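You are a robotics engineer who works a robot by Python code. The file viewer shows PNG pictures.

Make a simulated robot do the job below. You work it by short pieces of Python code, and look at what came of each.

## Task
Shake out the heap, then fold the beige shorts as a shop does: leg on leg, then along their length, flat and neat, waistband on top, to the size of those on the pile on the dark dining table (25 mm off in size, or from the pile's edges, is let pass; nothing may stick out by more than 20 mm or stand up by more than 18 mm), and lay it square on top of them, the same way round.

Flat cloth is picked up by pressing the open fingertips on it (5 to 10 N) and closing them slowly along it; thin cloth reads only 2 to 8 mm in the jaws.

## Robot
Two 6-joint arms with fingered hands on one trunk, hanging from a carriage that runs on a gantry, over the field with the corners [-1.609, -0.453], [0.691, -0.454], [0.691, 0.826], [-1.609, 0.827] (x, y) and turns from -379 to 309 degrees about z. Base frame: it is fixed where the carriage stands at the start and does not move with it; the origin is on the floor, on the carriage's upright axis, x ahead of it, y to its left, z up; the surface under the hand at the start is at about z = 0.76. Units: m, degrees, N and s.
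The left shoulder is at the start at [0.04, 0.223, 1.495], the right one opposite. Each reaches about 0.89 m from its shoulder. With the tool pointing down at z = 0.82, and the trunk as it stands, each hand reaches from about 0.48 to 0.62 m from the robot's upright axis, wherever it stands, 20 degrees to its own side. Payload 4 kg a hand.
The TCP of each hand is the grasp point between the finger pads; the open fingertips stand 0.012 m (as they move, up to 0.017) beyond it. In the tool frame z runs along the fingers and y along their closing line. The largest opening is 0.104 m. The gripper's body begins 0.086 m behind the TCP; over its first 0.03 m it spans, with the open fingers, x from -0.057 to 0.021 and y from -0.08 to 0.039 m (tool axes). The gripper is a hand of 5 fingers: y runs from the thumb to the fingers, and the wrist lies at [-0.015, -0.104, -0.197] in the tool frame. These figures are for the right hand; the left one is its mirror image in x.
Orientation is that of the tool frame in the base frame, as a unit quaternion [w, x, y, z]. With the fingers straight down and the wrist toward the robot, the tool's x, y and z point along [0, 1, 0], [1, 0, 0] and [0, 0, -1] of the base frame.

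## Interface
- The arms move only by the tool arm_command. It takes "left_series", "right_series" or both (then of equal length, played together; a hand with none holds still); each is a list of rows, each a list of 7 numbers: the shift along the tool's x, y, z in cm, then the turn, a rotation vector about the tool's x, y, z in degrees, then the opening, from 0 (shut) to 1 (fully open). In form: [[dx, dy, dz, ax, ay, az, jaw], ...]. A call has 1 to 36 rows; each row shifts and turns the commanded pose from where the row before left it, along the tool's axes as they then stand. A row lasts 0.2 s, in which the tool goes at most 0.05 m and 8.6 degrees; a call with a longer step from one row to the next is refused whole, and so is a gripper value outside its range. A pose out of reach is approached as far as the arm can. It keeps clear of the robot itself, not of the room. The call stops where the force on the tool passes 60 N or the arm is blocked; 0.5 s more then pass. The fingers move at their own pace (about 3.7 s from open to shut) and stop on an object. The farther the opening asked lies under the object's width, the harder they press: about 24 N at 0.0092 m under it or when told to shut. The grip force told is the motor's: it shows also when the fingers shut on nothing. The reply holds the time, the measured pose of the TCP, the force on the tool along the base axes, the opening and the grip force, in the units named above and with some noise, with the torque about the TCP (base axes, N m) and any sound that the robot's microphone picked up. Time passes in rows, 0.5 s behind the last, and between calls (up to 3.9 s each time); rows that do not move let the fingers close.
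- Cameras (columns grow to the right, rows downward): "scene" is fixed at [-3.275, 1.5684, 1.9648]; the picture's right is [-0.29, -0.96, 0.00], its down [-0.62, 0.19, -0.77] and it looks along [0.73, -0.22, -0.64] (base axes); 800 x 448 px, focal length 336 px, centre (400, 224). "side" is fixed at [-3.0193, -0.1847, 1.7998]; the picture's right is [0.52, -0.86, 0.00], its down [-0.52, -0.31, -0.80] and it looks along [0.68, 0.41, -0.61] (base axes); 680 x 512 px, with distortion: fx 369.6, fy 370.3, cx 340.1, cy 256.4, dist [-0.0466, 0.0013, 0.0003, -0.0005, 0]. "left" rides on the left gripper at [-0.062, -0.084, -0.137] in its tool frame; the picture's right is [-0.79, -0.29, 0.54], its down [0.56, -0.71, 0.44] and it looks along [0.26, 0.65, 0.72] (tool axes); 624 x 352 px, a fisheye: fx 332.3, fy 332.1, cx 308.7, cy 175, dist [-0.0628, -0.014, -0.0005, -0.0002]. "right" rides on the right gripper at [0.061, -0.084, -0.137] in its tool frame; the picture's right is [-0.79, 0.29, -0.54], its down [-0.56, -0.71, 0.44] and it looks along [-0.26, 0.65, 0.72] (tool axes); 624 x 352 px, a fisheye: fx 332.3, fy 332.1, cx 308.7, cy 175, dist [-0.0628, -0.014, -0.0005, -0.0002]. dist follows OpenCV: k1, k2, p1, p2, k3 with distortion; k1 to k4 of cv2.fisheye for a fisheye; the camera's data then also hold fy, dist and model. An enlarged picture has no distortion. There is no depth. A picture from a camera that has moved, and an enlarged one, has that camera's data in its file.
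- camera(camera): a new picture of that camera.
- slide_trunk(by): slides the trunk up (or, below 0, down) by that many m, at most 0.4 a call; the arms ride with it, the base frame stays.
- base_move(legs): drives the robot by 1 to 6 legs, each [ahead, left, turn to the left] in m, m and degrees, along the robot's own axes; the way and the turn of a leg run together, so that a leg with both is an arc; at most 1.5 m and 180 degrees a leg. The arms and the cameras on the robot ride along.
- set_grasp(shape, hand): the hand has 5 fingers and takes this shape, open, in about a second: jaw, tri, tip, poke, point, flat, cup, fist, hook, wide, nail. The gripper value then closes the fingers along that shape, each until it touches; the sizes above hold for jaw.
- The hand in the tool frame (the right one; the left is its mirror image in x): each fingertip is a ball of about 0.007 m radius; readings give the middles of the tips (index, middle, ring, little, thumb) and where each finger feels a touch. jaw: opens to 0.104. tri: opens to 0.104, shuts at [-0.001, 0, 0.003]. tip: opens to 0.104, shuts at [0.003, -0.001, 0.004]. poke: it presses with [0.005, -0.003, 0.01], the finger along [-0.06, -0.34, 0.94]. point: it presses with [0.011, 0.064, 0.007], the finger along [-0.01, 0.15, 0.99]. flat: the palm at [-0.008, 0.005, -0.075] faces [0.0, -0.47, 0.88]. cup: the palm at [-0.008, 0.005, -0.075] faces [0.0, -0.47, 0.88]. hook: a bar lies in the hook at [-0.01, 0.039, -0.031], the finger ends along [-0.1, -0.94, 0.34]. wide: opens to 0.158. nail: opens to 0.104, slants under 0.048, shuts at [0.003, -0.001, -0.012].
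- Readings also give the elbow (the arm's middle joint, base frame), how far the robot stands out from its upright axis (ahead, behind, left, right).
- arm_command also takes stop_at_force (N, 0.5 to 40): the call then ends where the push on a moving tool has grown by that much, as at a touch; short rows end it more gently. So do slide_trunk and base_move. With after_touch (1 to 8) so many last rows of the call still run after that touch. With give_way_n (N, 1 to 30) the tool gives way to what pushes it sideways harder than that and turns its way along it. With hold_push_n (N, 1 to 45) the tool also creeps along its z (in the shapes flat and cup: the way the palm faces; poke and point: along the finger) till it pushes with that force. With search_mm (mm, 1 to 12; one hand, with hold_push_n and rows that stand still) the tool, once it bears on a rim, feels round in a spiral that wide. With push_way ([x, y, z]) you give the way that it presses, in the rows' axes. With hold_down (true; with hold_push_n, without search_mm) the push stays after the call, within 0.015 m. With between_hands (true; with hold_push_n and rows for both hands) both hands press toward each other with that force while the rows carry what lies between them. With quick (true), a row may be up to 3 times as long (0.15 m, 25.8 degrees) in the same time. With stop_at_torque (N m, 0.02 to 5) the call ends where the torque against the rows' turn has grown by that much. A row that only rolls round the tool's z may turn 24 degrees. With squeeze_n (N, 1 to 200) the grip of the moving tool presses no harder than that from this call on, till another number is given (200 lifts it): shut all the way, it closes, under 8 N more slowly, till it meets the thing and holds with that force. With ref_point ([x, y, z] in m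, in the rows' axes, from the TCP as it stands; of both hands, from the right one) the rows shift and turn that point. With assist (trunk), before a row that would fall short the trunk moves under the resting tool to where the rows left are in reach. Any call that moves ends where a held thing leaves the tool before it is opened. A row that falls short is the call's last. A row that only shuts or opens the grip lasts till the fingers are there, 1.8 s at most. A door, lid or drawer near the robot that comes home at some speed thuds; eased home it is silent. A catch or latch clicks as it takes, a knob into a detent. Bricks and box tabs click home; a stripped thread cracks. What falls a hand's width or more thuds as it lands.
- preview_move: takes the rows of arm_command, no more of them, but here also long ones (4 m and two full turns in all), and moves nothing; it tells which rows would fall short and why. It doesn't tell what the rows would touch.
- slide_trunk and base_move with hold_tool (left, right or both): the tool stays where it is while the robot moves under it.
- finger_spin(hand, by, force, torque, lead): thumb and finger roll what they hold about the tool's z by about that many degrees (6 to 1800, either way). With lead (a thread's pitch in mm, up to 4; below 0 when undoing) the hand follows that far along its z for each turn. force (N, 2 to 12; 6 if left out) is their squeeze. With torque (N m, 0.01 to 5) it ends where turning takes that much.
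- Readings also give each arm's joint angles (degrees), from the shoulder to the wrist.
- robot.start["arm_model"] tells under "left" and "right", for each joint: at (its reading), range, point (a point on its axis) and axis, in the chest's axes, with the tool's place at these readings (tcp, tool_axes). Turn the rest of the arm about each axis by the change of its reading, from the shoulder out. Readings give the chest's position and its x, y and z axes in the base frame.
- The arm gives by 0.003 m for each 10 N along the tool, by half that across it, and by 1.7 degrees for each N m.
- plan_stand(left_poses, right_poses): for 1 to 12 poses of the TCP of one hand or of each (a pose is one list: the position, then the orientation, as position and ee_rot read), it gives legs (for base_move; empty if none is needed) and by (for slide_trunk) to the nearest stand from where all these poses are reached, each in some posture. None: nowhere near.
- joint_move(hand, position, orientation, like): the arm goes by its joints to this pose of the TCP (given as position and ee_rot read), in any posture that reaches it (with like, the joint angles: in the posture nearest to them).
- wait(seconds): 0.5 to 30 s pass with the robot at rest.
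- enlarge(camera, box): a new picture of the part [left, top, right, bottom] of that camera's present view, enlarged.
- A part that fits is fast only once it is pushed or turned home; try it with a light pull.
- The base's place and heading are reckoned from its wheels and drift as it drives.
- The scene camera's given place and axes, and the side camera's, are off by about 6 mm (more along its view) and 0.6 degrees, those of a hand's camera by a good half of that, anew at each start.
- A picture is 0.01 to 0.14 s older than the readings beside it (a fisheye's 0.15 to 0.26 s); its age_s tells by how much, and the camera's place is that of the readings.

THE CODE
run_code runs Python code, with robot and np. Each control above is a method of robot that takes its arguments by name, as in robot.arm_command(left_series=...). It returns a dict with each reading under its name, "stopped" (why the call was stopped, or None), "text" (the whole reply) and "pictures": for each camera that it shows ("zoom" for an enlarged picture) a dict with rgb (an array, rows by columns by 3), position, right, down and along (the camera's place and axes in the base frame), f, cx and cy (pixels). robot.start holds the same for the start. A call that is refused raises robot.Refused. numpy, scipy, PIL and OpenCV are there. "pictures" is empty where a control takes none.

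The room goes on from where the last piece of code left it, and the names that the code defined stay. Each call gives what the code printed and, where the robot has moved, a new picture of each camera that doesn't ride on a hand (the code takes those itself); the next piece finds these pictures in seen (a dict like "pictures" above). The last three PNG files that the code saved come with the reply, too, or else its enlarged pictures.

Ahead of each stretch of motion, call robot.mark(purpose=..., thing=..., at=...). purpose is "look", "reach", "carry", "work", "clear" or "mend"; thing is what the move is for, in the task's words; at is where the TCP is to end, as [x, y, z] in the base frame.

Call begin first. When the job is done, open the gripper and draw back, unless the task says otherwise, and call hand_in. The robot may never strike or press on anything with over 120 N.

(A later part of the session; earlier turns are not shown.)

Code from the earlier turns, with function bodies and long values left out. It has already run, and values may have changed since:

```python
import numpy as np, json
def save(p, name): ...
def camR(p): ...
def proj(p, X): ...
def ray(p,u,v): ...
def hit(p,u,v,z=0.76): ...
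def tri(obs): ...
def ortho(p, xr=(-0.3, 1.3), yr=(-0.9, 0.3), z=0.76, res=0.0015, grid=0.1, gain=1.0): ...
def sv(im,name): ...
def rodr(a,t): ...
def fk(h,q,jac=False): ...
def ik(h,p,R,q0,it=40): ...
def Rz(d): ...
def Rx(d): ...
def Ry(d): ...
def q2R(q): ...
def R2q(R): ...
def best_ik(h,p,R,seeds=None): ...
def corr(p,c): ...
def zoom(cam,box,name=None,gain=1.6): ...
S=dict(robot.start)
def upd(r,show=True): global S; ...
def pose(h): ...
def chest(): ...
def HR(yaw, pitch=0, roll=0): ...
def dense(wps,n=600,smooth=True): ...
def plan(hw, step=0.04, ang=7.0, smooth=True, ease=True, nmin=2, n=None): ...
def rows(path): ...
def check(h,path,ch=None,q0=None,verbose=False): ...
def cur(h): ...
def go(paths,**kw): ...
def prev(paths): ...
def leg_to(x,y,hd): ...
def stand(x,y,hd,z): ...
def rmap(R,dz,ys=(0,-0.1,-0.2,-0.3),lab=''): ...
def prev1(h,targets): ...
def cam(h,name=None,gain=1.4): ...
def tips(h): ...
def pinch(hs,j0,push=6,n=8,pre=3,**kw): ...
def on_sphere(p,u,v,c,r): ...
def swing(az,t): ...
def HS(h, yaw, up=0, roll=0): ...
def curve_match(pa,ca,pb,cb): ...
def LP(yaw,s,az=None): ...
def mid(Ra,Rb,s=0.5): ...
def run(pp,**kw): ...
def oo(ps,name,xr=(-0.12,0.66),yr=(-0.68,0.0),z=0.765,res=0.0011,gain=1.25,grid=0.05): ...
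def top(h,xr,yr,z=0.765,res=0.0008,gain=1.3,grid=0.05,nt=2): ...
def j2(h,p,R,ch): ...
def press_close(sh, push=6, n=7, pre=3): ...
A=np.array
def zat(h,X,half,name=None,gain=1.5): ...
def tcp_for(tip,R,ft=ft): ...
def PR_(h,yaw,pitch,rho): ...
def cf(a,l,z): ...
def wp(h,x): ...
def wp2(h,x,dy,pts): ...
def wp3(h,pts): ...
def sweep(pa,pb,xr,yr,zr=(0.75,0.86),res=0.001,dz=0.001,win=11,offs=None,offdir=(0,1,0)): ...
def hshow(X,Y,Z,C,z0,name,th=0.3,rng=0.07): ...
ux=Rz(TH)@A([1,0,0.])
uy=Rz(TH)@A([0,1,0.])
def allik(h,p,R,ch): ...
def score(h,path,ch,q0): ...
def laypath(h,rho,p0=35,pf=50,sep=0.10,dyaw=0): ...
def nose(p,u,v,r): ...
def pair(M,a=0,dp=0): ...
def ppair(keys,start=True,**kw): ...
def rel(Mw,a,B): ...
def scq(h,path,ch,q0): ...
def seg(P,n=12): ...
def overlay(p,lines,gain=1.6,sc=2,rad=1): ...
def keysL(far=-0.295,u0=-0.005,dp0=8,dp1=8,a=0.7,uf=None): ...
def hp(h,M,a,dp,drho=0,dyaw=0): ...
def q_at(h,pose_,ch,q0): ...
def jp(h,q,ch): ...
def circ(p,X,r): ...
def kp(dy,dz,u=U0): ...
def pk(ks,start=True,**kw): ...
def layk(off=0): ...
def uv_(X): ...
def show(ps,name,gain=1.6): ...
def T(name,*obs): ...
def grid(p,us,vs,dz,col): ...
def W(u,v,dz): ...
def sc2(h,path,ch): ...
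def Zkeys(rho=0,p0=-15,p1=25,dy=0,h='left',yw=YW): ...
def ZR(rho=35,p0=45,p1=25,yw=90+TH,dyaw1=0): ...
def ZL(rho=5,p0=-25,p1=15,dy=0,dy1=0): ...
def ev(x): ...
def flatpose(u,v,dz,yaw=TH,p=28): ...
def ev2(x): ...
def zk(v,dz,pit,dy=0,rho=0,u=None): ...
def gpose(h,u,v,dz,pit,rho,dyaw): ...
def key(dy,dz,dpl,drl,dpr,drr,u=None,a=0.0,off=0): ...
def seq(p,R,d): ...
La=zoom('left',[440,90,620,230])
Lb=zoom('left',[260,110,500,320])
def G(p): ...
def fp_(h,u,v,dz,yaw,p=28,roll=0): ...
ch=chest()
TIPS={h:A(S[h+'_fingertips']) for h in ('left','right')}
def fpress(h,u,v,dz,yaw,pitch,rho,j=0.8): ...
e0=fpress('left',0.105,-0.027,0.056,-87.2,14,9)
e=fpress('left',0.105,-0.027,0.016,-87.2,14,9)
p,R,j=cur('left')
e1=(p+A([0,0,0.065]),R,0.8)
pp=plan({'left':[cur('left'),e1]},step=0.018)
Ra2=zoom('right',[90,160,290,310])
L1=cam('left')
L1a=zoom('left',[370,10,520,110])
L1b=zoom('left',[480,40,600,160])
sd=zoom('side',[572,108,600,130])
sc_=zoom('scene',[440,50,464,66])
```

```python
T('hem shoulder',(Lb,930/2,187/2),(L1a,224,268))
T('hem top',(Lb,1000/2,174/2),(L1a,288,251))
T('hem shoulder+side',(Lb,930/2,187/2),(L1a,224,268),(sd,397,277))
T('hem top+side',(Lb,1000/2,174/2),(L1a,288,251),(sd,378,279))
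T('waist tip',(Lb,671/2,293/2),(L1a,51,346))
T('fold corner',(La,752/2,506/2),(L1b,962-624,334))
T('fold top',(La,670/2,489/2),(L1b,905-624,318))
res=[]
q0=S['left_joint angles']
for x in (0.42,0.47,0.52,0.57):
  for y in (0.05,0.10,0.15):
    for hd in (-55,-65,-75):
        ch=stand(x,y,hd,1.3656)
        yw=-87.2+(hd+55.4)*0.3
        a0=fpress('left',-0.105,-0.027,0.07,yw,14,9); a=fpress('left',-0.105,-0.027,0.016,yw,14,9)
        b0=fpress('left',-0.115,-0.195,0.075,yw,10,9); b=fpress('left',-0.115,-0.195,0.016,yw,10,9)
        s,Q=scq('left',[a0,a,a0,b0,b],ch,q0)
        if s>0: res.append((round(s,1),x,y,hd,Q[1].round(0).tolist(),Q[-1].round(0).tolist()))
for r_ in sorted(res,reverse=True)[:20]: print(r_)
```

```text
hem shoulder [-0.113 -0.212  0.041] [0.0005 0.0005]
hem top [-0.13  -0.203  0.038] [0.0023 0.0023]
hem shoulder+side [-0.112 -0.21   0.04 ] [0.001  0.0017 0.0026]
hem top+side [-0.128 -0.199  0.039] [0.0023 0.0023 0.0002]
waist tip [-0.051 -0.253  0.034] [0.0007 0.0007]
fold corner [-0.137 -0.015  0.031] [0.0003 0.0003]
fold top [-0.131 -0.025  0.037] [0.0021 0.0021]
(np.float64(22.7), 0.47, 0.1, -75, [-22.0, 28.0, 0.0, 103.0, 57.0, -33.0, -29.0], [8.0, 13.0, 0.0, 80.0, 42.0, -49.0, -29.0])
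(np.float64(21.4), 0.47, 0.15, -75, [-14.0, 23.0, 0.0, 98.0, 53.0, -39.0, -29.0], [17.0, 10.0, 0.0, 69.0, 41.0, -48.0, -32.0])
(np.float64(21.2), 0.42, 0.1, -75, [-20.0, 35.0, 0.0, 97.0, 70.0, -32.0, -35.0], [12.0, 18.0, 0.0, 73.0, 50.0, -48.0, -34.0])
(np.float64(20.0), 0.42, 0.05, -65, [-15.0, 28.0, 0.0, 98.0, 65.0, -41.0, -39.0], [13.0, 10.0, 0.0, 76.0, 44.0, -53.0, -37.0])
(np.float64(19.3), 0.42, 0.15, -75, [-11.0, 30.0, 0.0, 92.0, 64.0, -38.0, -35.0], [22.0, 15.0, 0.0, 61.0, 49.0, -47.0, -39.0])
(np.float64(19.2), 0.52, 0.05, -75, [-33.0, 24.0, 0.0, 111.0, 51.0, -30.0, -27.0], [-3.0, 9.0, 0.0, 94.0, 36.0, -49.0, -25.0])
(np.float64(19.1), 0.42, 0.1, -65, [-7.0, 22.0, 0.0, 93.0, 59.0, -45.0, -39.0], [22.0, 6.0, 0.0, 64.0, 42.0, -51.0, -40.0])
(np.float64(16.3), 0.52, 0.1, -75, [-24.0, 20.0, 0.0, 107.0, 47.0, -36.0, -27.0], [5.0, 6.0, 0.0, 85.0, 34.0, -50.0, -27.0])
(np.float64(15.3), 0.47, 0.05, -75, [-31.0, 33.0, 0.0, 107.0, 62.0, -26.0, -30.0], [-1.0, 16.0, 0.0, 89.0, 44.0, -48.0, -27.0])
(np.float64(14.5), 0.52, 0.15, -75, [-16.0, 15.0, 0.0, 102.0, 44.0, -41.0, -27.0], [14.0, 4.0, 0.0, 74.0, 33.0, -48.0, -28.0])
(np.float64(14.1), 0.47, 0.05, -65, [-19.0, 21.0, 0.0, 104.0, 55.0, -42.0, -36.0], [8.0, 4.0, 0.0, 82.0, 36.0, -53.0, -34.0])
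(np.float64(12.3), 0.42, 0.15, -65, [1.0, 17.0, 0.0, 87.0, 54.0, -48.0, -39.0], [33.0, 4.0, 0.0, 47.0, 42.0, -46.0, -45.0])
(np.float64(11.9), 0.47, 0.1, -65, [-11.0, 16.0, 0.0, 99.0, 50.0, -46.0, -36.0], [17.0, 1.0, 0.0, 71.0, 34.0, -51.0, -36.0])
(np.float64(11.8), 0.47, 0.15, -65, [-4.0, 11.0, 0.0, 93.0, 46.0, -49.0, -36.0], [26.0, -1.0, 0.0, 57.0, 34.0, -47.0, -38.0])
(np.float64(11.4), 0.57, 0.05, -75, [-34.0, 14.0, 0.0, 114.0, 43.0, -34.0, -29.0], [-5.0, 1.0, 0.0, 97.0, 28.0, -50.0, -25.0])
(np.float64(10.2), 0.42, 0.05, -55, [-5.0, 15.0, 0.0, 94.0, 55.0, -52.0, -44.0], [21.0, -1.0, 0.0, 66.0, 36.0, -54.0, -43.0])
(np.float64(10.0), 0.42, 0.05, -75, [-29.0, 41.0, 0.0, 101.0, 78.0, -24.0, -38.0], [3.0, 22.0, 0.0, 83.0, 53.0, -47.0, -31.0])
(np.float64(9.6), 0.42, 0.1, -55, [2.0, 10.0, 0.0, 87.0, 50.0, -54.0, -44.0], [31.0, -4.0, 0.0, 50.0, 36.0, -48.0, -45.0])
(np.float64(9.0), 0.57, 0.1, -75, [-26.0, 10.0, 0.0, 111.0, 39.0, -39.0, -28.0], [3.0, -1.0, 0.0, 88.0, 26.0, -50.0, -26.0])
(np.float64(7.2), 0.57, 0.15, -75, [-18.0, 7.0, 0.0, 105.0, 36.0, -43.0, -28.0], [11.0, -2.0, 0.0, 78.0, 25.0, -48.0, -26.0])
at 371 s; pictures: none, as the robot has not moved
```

```python
bx,by,bh=S['robot x, y, heading']
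def inrob(X): return Rz(-bh)@(A(X)-A([bx,by,0]))
hd=-66.0
tl=inrob(tips('left')[1]); tgt=W(-0.112,-0.027,0)
o=tgt-Rz(hd)@tl; print(o[:2])
lg=leg_to(o[0],o[1],hd); print(lg)
def along(lg,s,Xr):
    th=np.radians(lg[2])*s
    V=np.eye(2) if abs(th)<1e-6 else np.array([[np.sin(th),-(1-np.cos(th))],[1-np.cos(th),np.sin(th)]])/th
    d=V@A(lg[:2])*s
    return A([bx,by,0])+Rz(bh)@(A([d[0],d[1],0])+Rz(lg[2]*s)@Xr)
for s in (0,0.1,0.2,0.4,0.7,1): print(s,[uv_(along(lg,s,inrob(t))) for t in (tips('right')[4],tips('right')[3],tips('left')[4],tips('left')[1])])
ch=stand(o[0]-0.002,o[1]+0.002,hd,1.3656)
a=fpress('left',-0.112,-0.027,0.016,-97.8,14,9); b0=fpress('left',-0.115,-0.2,0.075,-90,10,9); b=fpress('left',-0.115,-0.2,0.016,-90,10,9)
print(scq('left',[a,b0,b],ch,S['left_joint angles']))
```

```text
[0.5455 0.2267]
[-0.12292901207448878, -0.09081438595510609, -10.600000000000001]
0 [array([-0.109,  0.029,  0.01 ]), array([-0.14 , -0.063,  0.065]), array([0.095, 0.067, 0.061]), array([ 0.105, -0.03 ,  0.081])]
0.1 [array([-0.13 ,  0.032,  0.01 ]), array([-0.163, -0.059,  0.065]), array([0.075, 0.065, 0.061]), array([ 0.083, -0.031,  0.081])]
0.2 [array([-0.15 ,  0.035,  0.01 ]), array([-0.185, -0.056,  0.065]), array([0.055, 0.064, 0.061]), array([ 0.061, -0.033,  0.081])]
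0.4 [array([-0.191,  0.042,  0.01 ]), array([-0.229, -0.048,  0.065]), array([0.016, 0.064, 0.061]), array([ 0.018, -0.034,  0.081])]
0.7 [array([-0.252,  0.054,  0.01 ]), array([-0.294, -0.033,  0.065]), array([-0.044,  0.065,  0.061]), array([-0.047, -0.032,  0.081])]
1 [array([-0.311,  0.071,  0.01 ]), array([-0.359, -0.014,  0.065]), array([-0.104,  0.07 ,  0.061]), array([-0.112, -0.027,  0.081])]
(np.float64(4.534268191529678), array([[  4.7423,  -1.2996,   0.    ,  85.5115,  38.2262, -53.7863,
        -43.0252],
       [ 33.5396, -11.1831,   0.    ,  53.4483,  18.3445, -46.5748,
        -26.7715],
       [ 40.5968,  -9.5711,   0.    ,  31.0685,  28.1814, -32.4718,
        -36.8007]]))
at 371 s; pictures: none, as the robot has not moved
```

```python
print(jp('right',S['right_joint angles'],chest()).round(3))
hd=-64.0
tgt=W(-0.112,-0.203,0); o=tgt-Rz(hd)@tl; lg=leg_to(o[0],o[1],hd); print(o[:2],lg)
for s in (0,0.1,0.2,0.3,0.4,0.7,1): print(s,[uv_(along(lg,s,inrob(t))) for t in (tips('right')[4],tips('right')[3],tips('left')[4],tips('left')[1])])
ch=stand(o[0]-0.002,o[1]+0.002,hd,1.3656)
b=fpress('left',-0.112,-0.203,0.016,-95.8,8,6); a0=fpress('left',-0.112,-0.027,0.07,-92,14,9); a=fpress('left',-0.112,-0.027,0.016,-92,14,9)
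print(scq('left',[b,a0,a],ch,S['left_joint angles']))
```

```text
[[ 0.58   0.047  1.366]
 [ 0.522  0.007  1.366]
 [ 0.508  0.088  1.03 ]
 [ 0.555  0.029  0.959]
 [ 0.703 -0.081  0.841]
 [ 0.745 -0.116  0.845]]
[0.5385 0.0387] [0.034450439593658844, -0.1895816291293114, -8.600000000000001]
0 [array([-0.109,  0.029,  0.01 ]), array([-0.14 , -0.063,  0.065]), array([0.095, 0.067, 0.061]), array([ 0.105, -0.03 ,  0.081])]
0.1 [array([-0.129,  0.014,  0.01 ]), array([-0.161, -0.078,  0.065]), array([0.076, 0.048, 0.061]), array([ 0.084, -0.049,  0.081])]
0.2 [array([-0.149, -0.001,  0.01 ]), array([-0.183, -0.092,  0.065]), array([0.057, 0.03 , 0.061]), array([ 0.064, -0.067,  0.081])]
0.3 [array([-0.169, -0.016,  0.01 ]), array([-0.204, -0.107,  0.065]), array([0.037, 0.012, 0.061]), array([ 0.043, -0.085,  0.081])]
0.4 [array([-0.189, -0.031,  0.01 ]), array([-0.226, -0.121,  0.065]), array([ 0.017, -0.006,  0.061]), array([ 0.021, -0.103,  0.081])]
0.7 [array([-0.251, -0.073,  0.01 ]), array([-0.292, -0.161,  0.065]), array([-0.044, -0.057,  0.061]), array([-0.044, -0.155,  0.081])]
1 [array([-0.315, -0.112,  0.01 ]), array([-0.359, -0.199,  0.065]), array([-0.107, -0.106,  0.061]), array([-0.112, -0.203,  0.081])]
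(np.float64(5.318645765452419), array([[  5.9213,  -4.6814,   0.    ,  86.4367,  26.6162, -58.0533,
        -38.4387],
       [-25.8961,  12.3491,   0.    , 120.6534,  42.2654, -51.182 ,
        -29.9329],
       [-23.8519,  10.5333,   0.    , 110.4181,  46.5973, -46.0945,
        -38.6974]]))
at 371 s; pictures: none, as the robot has not moved
```

```python
p,R,j=cur('right')
e=(p+A([0,0,0.05])-0.035*ux+0.015*uy,R,0.8)
pp=plan({'right':[cur('right'),e]},step=0.02)
s,Q=scq('right',pp['right'],chest(),S['right_joint angles']); print(s,Q[-1].round(0))
if s>1:
    robot.mark(purpose='clear',thing='beige shorts',at=[float(x) for x in e[0]])
    r=run(pp)
    pl=A([o[0],o[1],0])+Rz(hd)@inrob(pose('left')[0])
    robot.mark(purpose='reach',thing='beige shorts: raised hem corner',at=[float(x) for x in pl])
    r=upd(robot.base_move(legs=[lg]))
    print([uv_(t) for t in tips('left')])
    L2=cam('left'); R2=cam('right'); show([L2,R2],'a.png',1.4)
```

```text
4.084081372757782 [ -28.   -5.    0.  100.  137.  -27. -114.]
t 372.7 stopped None base [0.6847, 0.164, -55.4] chest [0.6821, 0.1665, 1.3656]
  left [1.0911, -0.17, 0.8596] F [0.4, 0.0, 0.3] w 0.0837 g 0.1 q [3.7, -2.0, 0.0, 97.9, 33.6, -63.1, -35.7] el [0.908, 0.21, 1.024]
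  right [0.8556, -0.1871, 0.8836] F [-0.9, -0.7, 1.0] w 0.0836 g 0.0 q [-27.6, -5.0, 0.0, 100.5, 136.9, -26.7, -114.3] el [0.471, 0.132, 1.048]
t 374.5 stopped None base [0.535, 0.0407, -63.6] chest [0.5373, 0.0415, 1.3656]
  left [0.8927, -0.3513, 0.8597] F [0.1, -0.2, 0.2] w 0.0837 g 0.0 q [3.7, -2.0, 0.0, 97.9, 33.6, -63.1, -35.7] el [0.768, 0.052, 1.024]
  right [0.6576, -0.3341, 0.8838] F [-1.0, -0.9, 1.0] w 0.0836 g 0.1 q [-27.5, -5.0, 0.0, 100.4, 137.1, -26.8, -114.5] el [0.324, 0.038, 1.048]
[array([-0.129, -0.198,  0.084]), array([-0.109, -0.202,  0.081]), array([-0.089, -0.205,  0.083]), array([-0.064, -0.202,  0.092]), array([-0.105, -0.105,  0.061])]
at 375 s; pictures: scene, side, a.png
```

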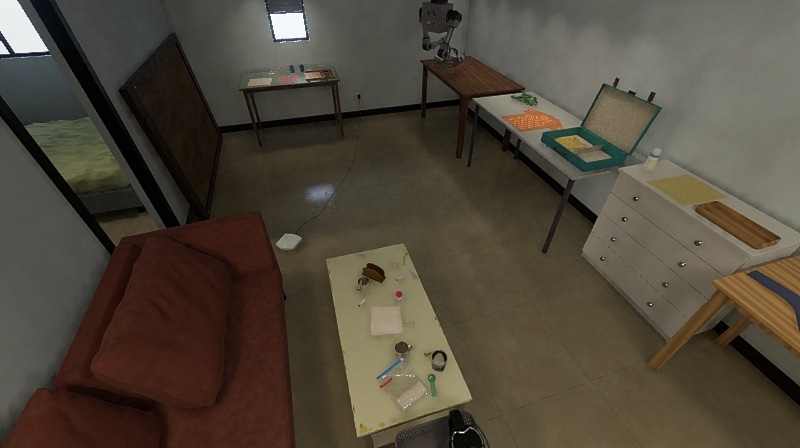

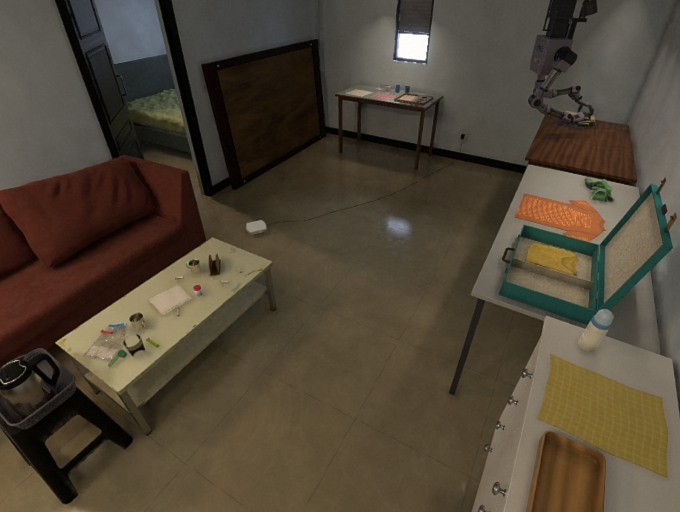

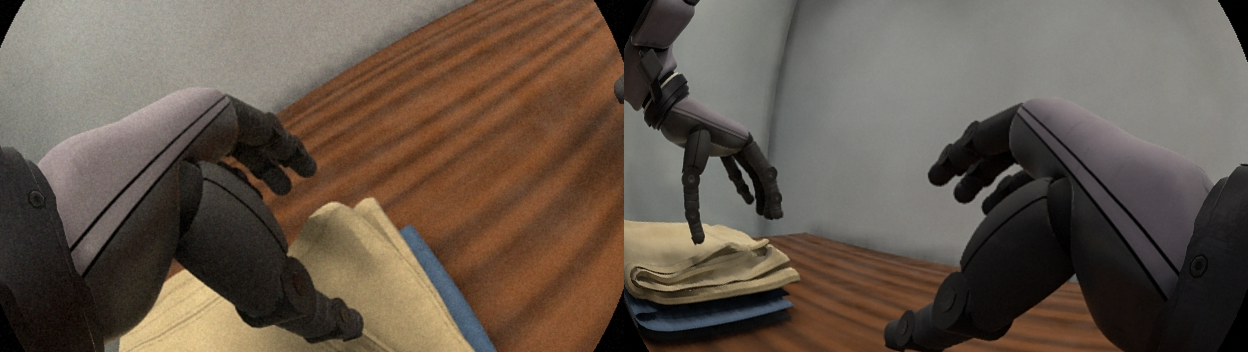

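```python
L2a=zoom('left',[260,160,460,340]); R2a=zoom('right',[0,180,200,345]); R2b=zoom('right',[90,210,190,310])
sv(overlay(L2a,[],gain=1.3,sc=1.5),'a.png'); sv(overlay(R2a,[],gain=1.6,sc=2),'b.png'); sv(overlay(R2b,[],gain=1.6,sc=1.5),'c.png')
```

```text
at 375 s; pictures: a.png, b.png, c.png
```

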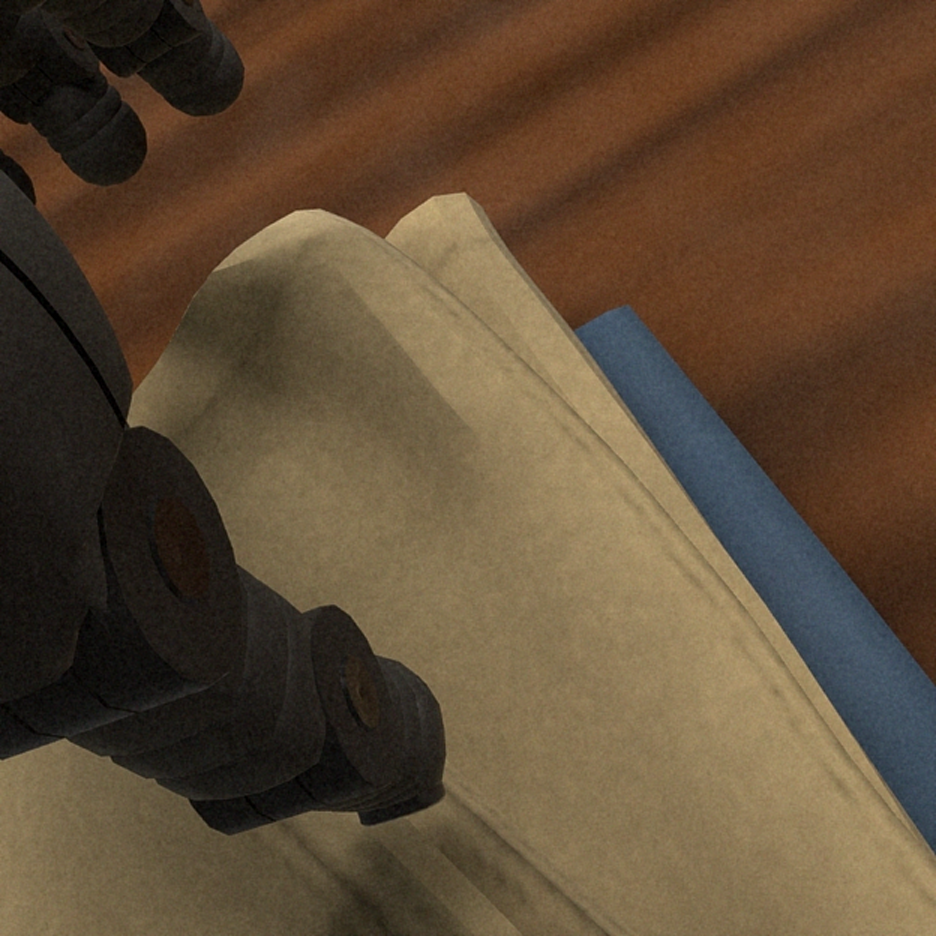

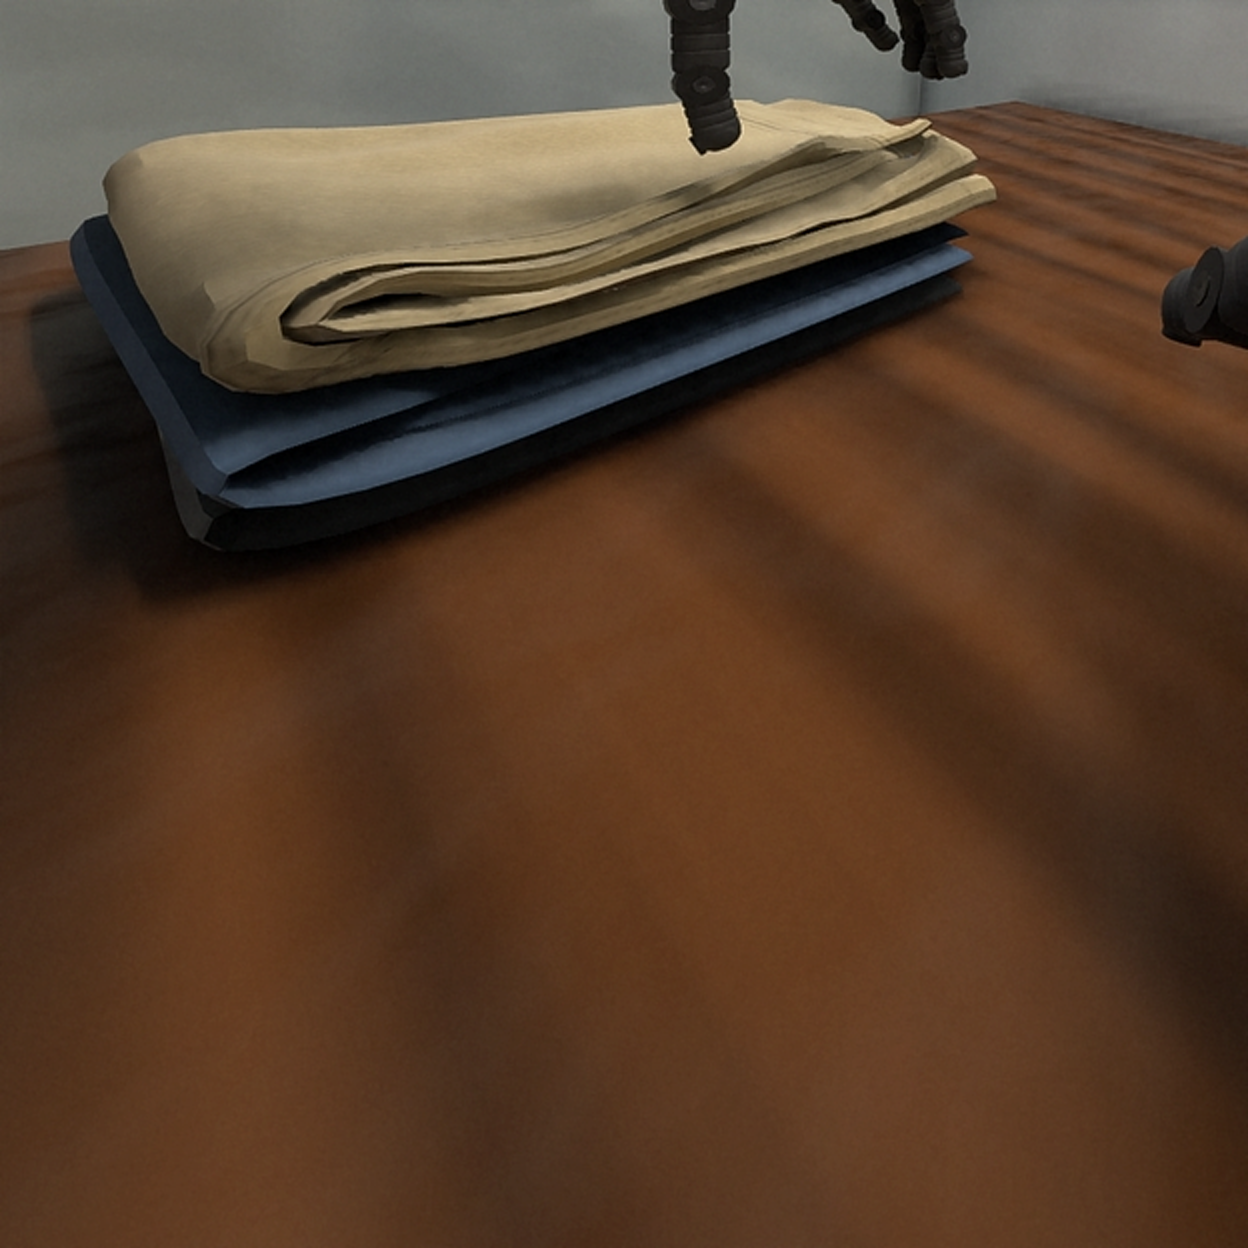

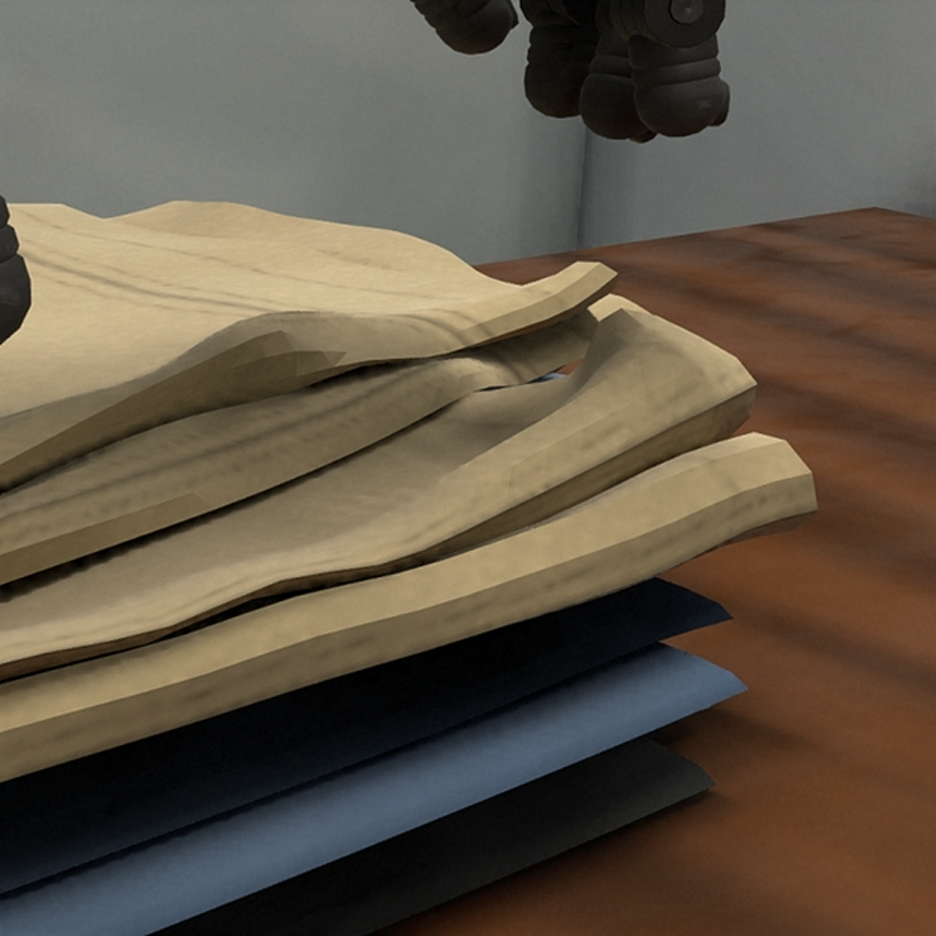

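```python
T('hump',(L2a,215/1.5,268/1.5),(R2b,625/1.5,312/1.5))
T('lower hem corner',(L2a,465/1.5,193/1.5),(R2b,800/1.5,460/1.5))
T('pile corner',(L2a,627/1.5,306/1.5),(R2b,745/1.5,688/1.5))
ch=chest()
for yw,pt,rh in ((-96,-2,8),(-100,-2,8),(-100,0,12),(-105,-2,10)):
    e0=fpress('left',-0.112,-0.199,0.058,yw,pt,rh); e=fpress('left',-0.112,-0.199,0.011,yw,pt,rh)
    pp=plan({'left':[cur('left'),e0,e]}); s,Q=scq('left',pp['left'],ch,S['left_joint angles'])
    print(yw,pt,rh,round(s,1),Q[-1].round(0),[uv_(e[0]+e[1]@t).tolist() for t in TIPS['left']])
```

```text
hump [-0.112 -0.21   0.038] [0.0003 0.0003]
lower hem corner [-0.159 -0.209  0.019] [0.0008 0.0008]
pile corner [-0.172 -0.189 -0.01 ] [0.0006 0.0006]
-96 -2 8 2.6 [ 11.  -7.   0.  83.  19. -68. -33.] [[-0.132, -0.196, 0.013], [-0.112, -0.199, 0.011], [-0.091, -0.202, 0.011], [-0.067, -0.204, 0.024], [-0.107, -0.101, 0.018]]
-100 -2 8 3.9 [ 12.  -5.   0.  82.  21. -70. -37.] [[-0.132, -0.194, 0.013], [-0.112, -0.199, 0.011], [-0.091, -0.204, 0.011], [-0.067, -0.207, 0.024], [-0.1, -0.102, 0.018]]
-100 0 12 6.7 [ 13.  -3.   0.  81.  28. -70. -37.] [[-0.131, -0.194, 0.015], [-0.112, -0.199, 0.011], [-0.091, -0.204, 0.01], [-0.067, -0.207, 0.02], [-0.1, -0.102, 0.015]]
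-105 -2 10 7.0 [ 15.  -3.   0.  79.  27. -73. -41.] [[-0.131, -0.193, 0.014], [-0.112, -0.199, 0.011], [-0.092, -0.206, 0.01], [-0.068, -0.211, 0.022], [-0.091, -0.103, 0.018]]
at 375 s; pictures: none, as the robot has not moved
```

```python
e0=fpress('left',-0.114,-0.199,0.052,-100,-2,9); e=fpress('left',-0.114,-0.199,0.011,-100,-2,9)
robot.mark(purpose='work',thing='beige shorts: press the hem corner flat',at=[float(x) for x in e[0]])
r=run(plan({'left':[cur('left'),e0]},step=0.015))
r=run(plan({'left':[cur('left'),e]},step=0.005,ease=False),stop_at_force=10)
print([uv_(t) for t in tips('left')],S.get('left_touch'))
R3b=zoom('right',[90,210,190,310]); L3a=zoom('left',[220,100,420,280])
sv(overlay(R3b,[],gain=1.6,sc=1.5),'a.png'); sv(overlay(L3a,[],gain=1.3,sc=1.5),'b.png')
```

```text
t 376.1 stopped None base [0.5345, 0.0404, -63.6] chest [0.5371, 0.0415, 1.3656]
  left [0.8915, -0.3498, 0.8446] F [0.5, -0.4, 0.6] w 0.0837 g 0.1 q [11.9, -5.9, 0.0, 89.3, 21.1, -76.8, -33.3] el [0.767, -0.001, 1.037]
  right [0.6575, -0.3339, 0.8836] F [-0.7, -0.8, 1.1] w 0.0836 g 0.1 q [-27.5, -5.0, 0.0, 100.4, 137.1, -26.8, -114.5] el [0.324, 0.038, 1.048]
t 378.6 stopped stopped in row 9 (left hand): the force on the tool changed by as much as was asked; the commanded pose now lies on the row's line, as far along as the tool got base [0.5345, 0.0404, -63.6] chest [0.5371, 0.0413, 1.3655]
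  left [0.8933, -0.3506, 0.8116] F [-0.7, 1.1, 4.2] w 0.0833 g 0.2 q [12.5, -5.2, 0.0, 82.8, 22.6, -71.5, -36.3] el [0.773, -0.002, 1.037]
  right [0.6574, -0.3342, 0.8836] F [-0.8, -0.8, 1.1] w 0.0836 g 0.1 q [-27.5, -5.0, 0.0, 100.4, 137.1, -26.8, -114.5] el [0.324, 0.038, 1.047]
[array([-0.132, -0.196,  0.022]), array([-0.113, -0.199,  0.019]), array([-0.093, -0.206,  0.019]), array([-0.068, -0.208,  0.031]), array([-0.099, -0.103,  0.025])] [[-0.0112, 0.0209, 0.0116], [0.0058, 0.0216, 0.0124], None, None, None]
at 379 s; pictures: scene, side, a.png, b.png
```

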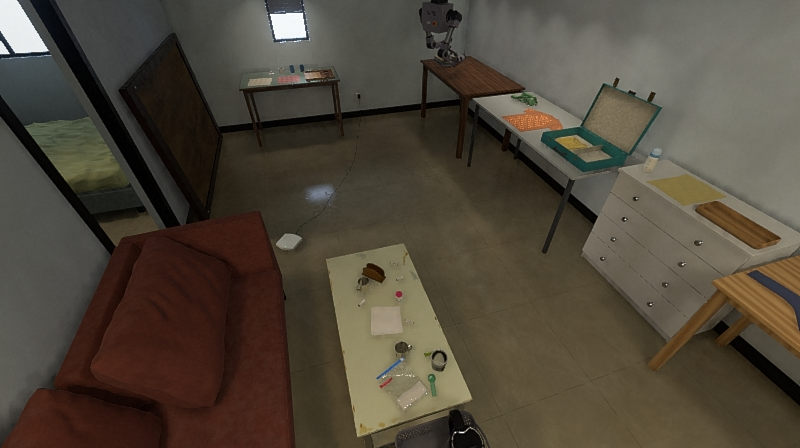

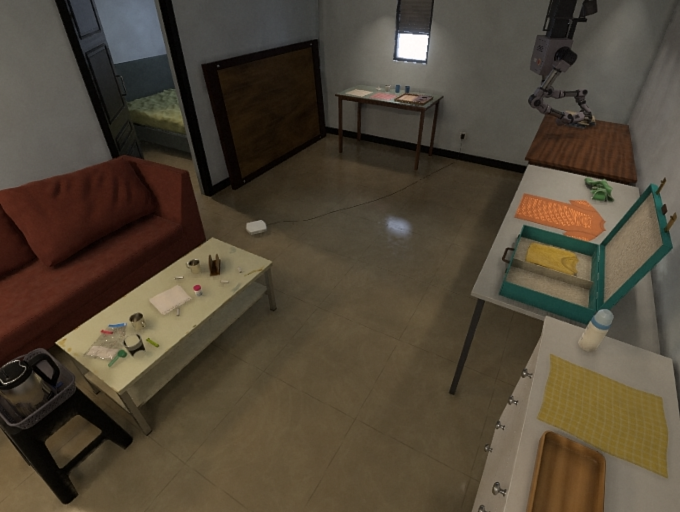

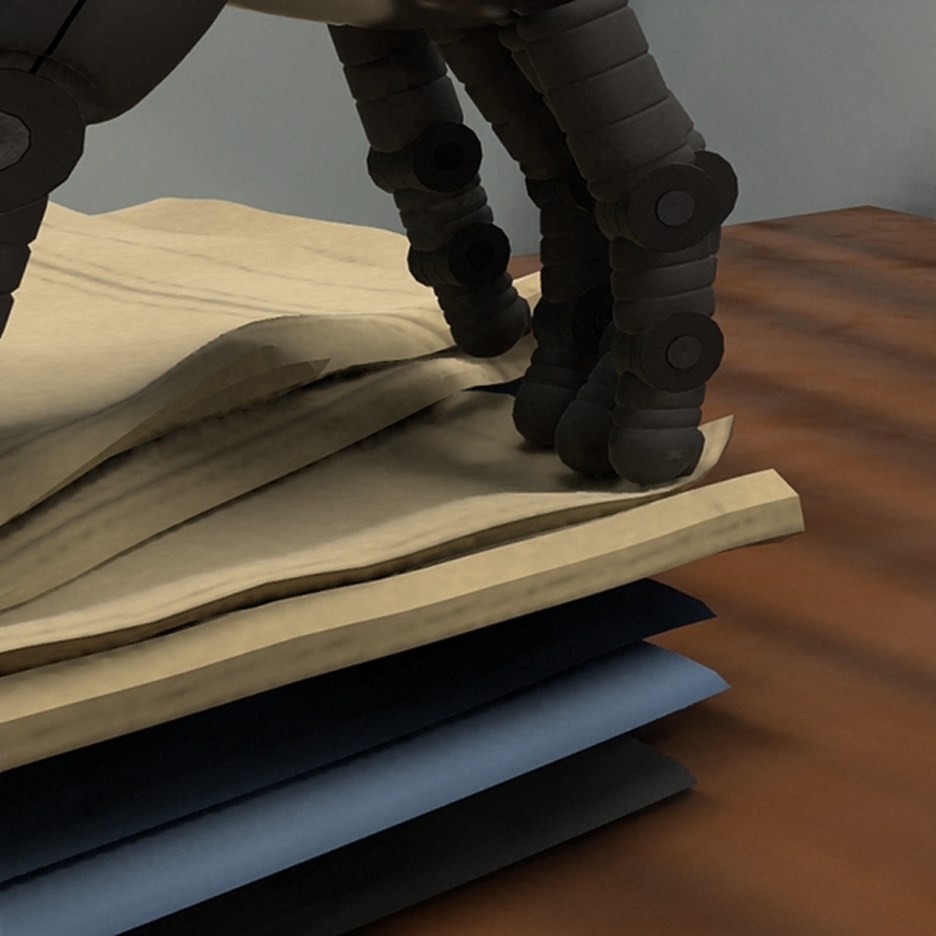

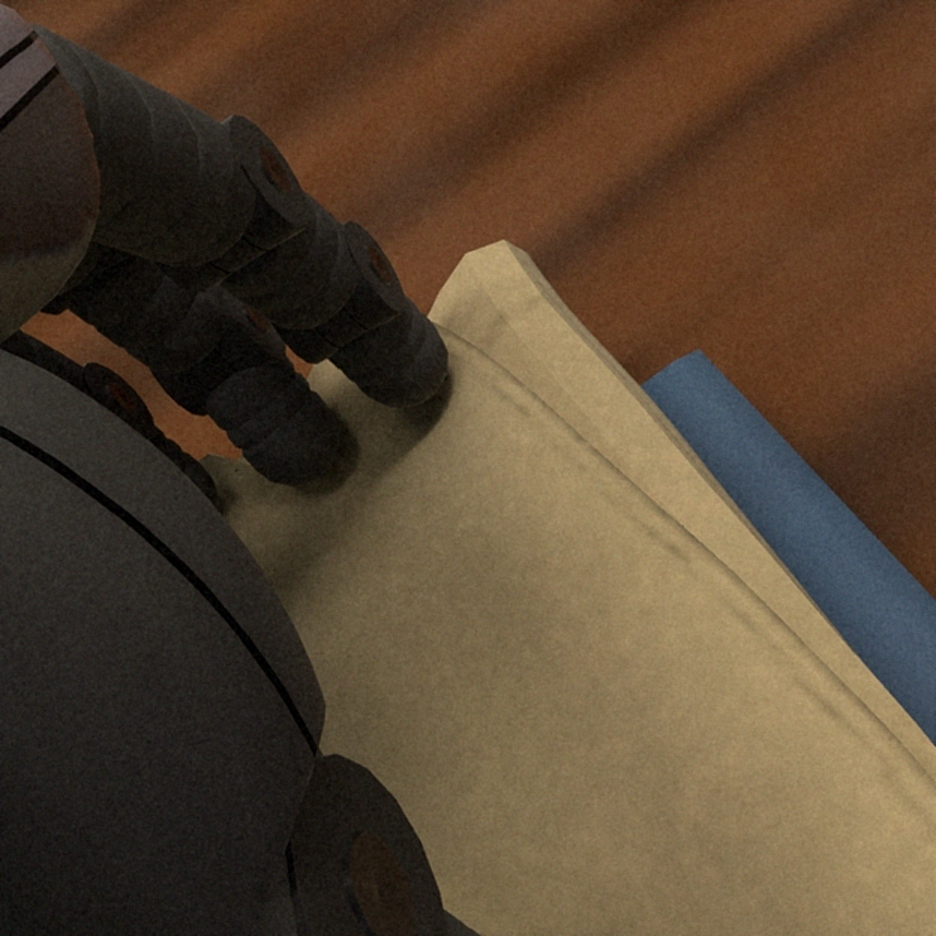

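```python
p,R,j=cur('left')
e1=(p+A([0,0,0.048]),R,0.8)
robot.mark(purpose='clear',thing='beige shorts',at=[float(x) for x in e1[0]])
r=run(plan({'left':[cur('left'),e1]},step=0.014))
R4b=zoom('right',[90,210,190,310]); L4a=zoom('left',[250,130,450,310])
sv(overlay(R4b,[],gain=1.6,sc=1.5),'a.png'); sv(overlay(L4a,[],gain=1.3,sc=1.5),'b.png')
```

```text
t 380.2 stopped None base [0.5345, 0.0404, -63.6] chest [0.5371, 0.0414, 1.3656]
  left [0.8926, -0.3497, 0.8578] F [0.2, -0.3, 0.2] w 0.083 g 0.1 q [12.5, -6.0, 0.0, 91.2, 20.6, -79.5, -32.8] el [0.768, -0.005, 1.038]
  right [0.6575, -0.3341, 0.8837] F [-0.9, -0.8, 1.1] w 0.0836 g 0.1 q [-27.5, -5.0, 0.0, 100.4, 137.1, -26.8, -114.5] el [0.324, 0.038, 1.048]
at 380 s; pictures: scene, side, a.png, b.png
```

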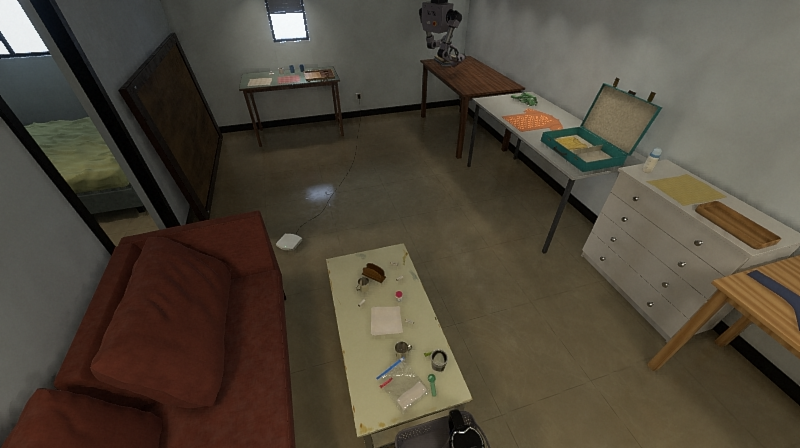

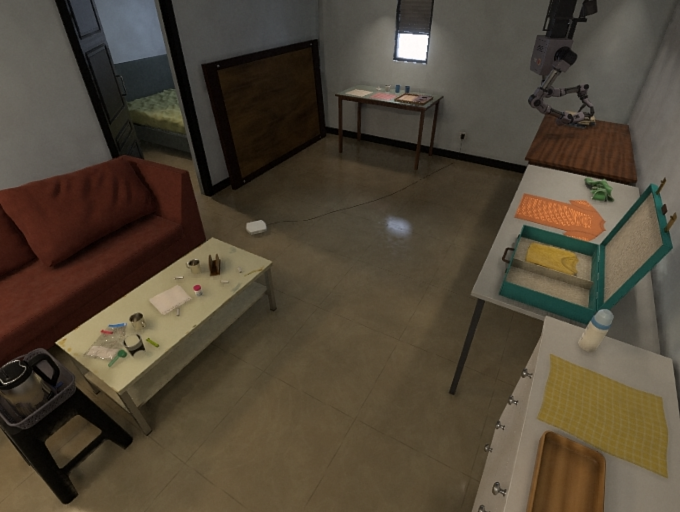

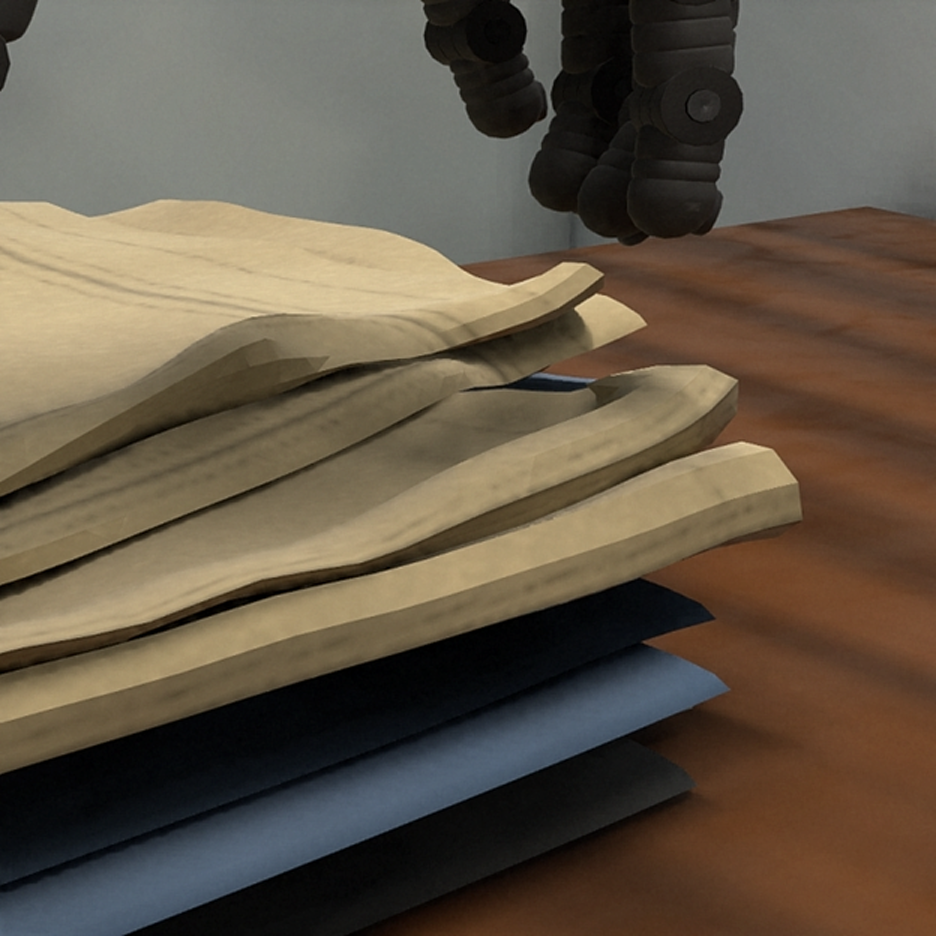

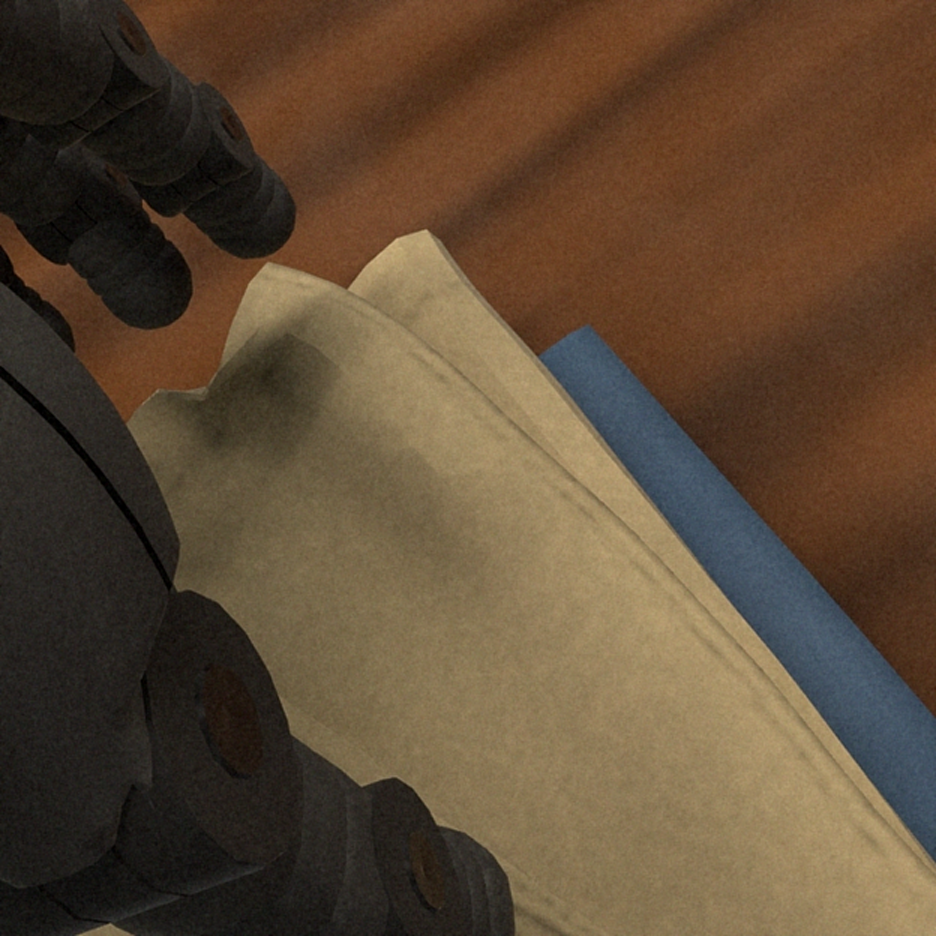

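```python
T('hem tip',(L4a,268/1.5,264/1.5),(R4b,722/1.5,372/1.5))
T('waist tip',(Lb,671/2,293/2),(L1a,51,346),(R4b,585/1.5,263/1.5))
T('pocket',(Lb,870/2,255/2),(R4b,280/1.5,315/1.5))
T('pocket',(L1a,250,365),(R4b,280/1.5,315/1.5))
R4c=zoom('right',[0,205,150,300])
us=np.arange(-0.05,0.141,0.01); vs=np.arange(-0.26,0.0,0.01)
im=overlay(R4c,[grid(R4c,[0.13],vs,0.03,(0,255,255)),grid(R4c,[0.13],vs,0.04,(255,0,255)),grid(R4c,us,[-0.26],0.03,(0,255,0)),grid(R4c,us,[-0.26],0.04,(255,0,0))],gain=1.5,sc=2,rad=2)
sv(im,'a.png'); print(uv_(A(R4c['position'])))
```

```text
hem tip [-0.131 -0.216  0.029] [0.0001 0.0001]
waist tip [-0.049 -0.249  0.034] [0.0011 0.0014 0.002 ]
pocket [-0.073 -0.172  0.037] [0.001 0.001]
pocket [-0.087 -0.16   0.035] [0.0074 0.0074]
[-0.412  0.033  0.13 ]
at 380 s; pictures: a.png
```

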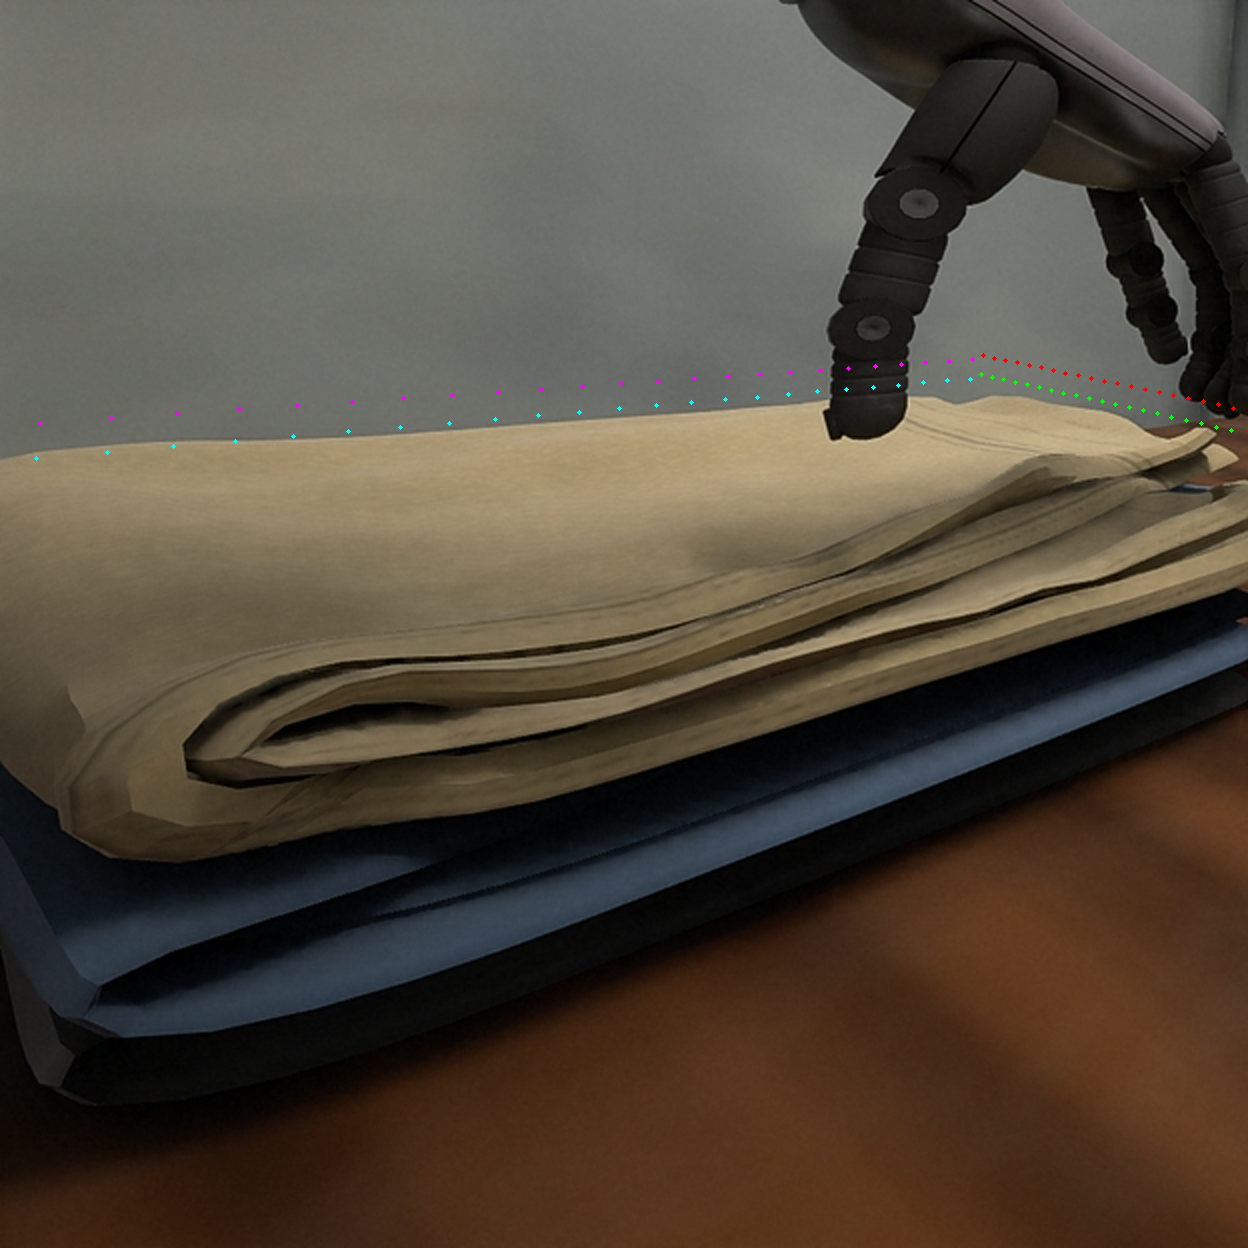

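```python
ch=chest()
def tipsj(j):
    sh=A([[-0.006,0.007,0.004],[0.01,0.007,0.004],[0.026,0.008,0],[0.045,0.009,-0.012],[0,-0.008,0.003]])
    t=TIPS['left'].copy(); t[:,:2]=sh[:,:2]+(TIPS['left'][:,:2]-sh[:,:2])*j/0.8; return t
def tpress(u,v,dz,yaw,pitch,rho,j):
    R=PR_('left',yaw,pitch,rho); return (W(u,v,dz)-R@tipsj(j)[4],R,j)
for yw,pt,rh in ((-92,0,9),(-88,0,9),(-96,0,9)):
    e0=tpress(-0.06,-0.172,0.058,yw,pt,rh,0.52); e=tpress(-0.06,-0.172,0.017,yw,pt,rh,0.52)
    pp=plan({'left':[cur('left'),e0,e]}); s,Q=scq('left',pp['left'],ch,S['left_joint angles'])
    print(yw,pt,rh,round(s,1),Q[-1].round(0),[uv_(e[0]+e[1]@t).tolist() for t in tipsj(0.52)])
```

```text
-92 0 9 4.1 [ 23.  -2.   0.  66.  24. -61. -32.] [[-0.075, -0.239, 0.016], [-0.056, -0.241, 0.013], [-0.037, -0.243, 0.013], [-0.014, -0.244, 0.025], [-0.06, -0.172, 0.017]]
-88 0 9 4.1 [ 22.  -3.   0.  67.  22. -59. -27.] [[-0.07, -0.24, 0.016], [-0.051, -0.241, 0.013], [-0.032, -0.242, 0.013], [-0.009, -0.24, 0.025], [-0.06, -0.172, 0.017]]
-96 0 9 4.1 [ 24.  -2.   0.  65.  27. -62. -36.] [[-0.079, -0.238, 0.016], [-0.061, -0.241, 0.013], [-0.042, -0.245, 0.013], [-0.019, -0.247, 0.025], [-0.06, -0.172, 0.017]]
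at 380 s; pictures: none, as the robot has not moved
```

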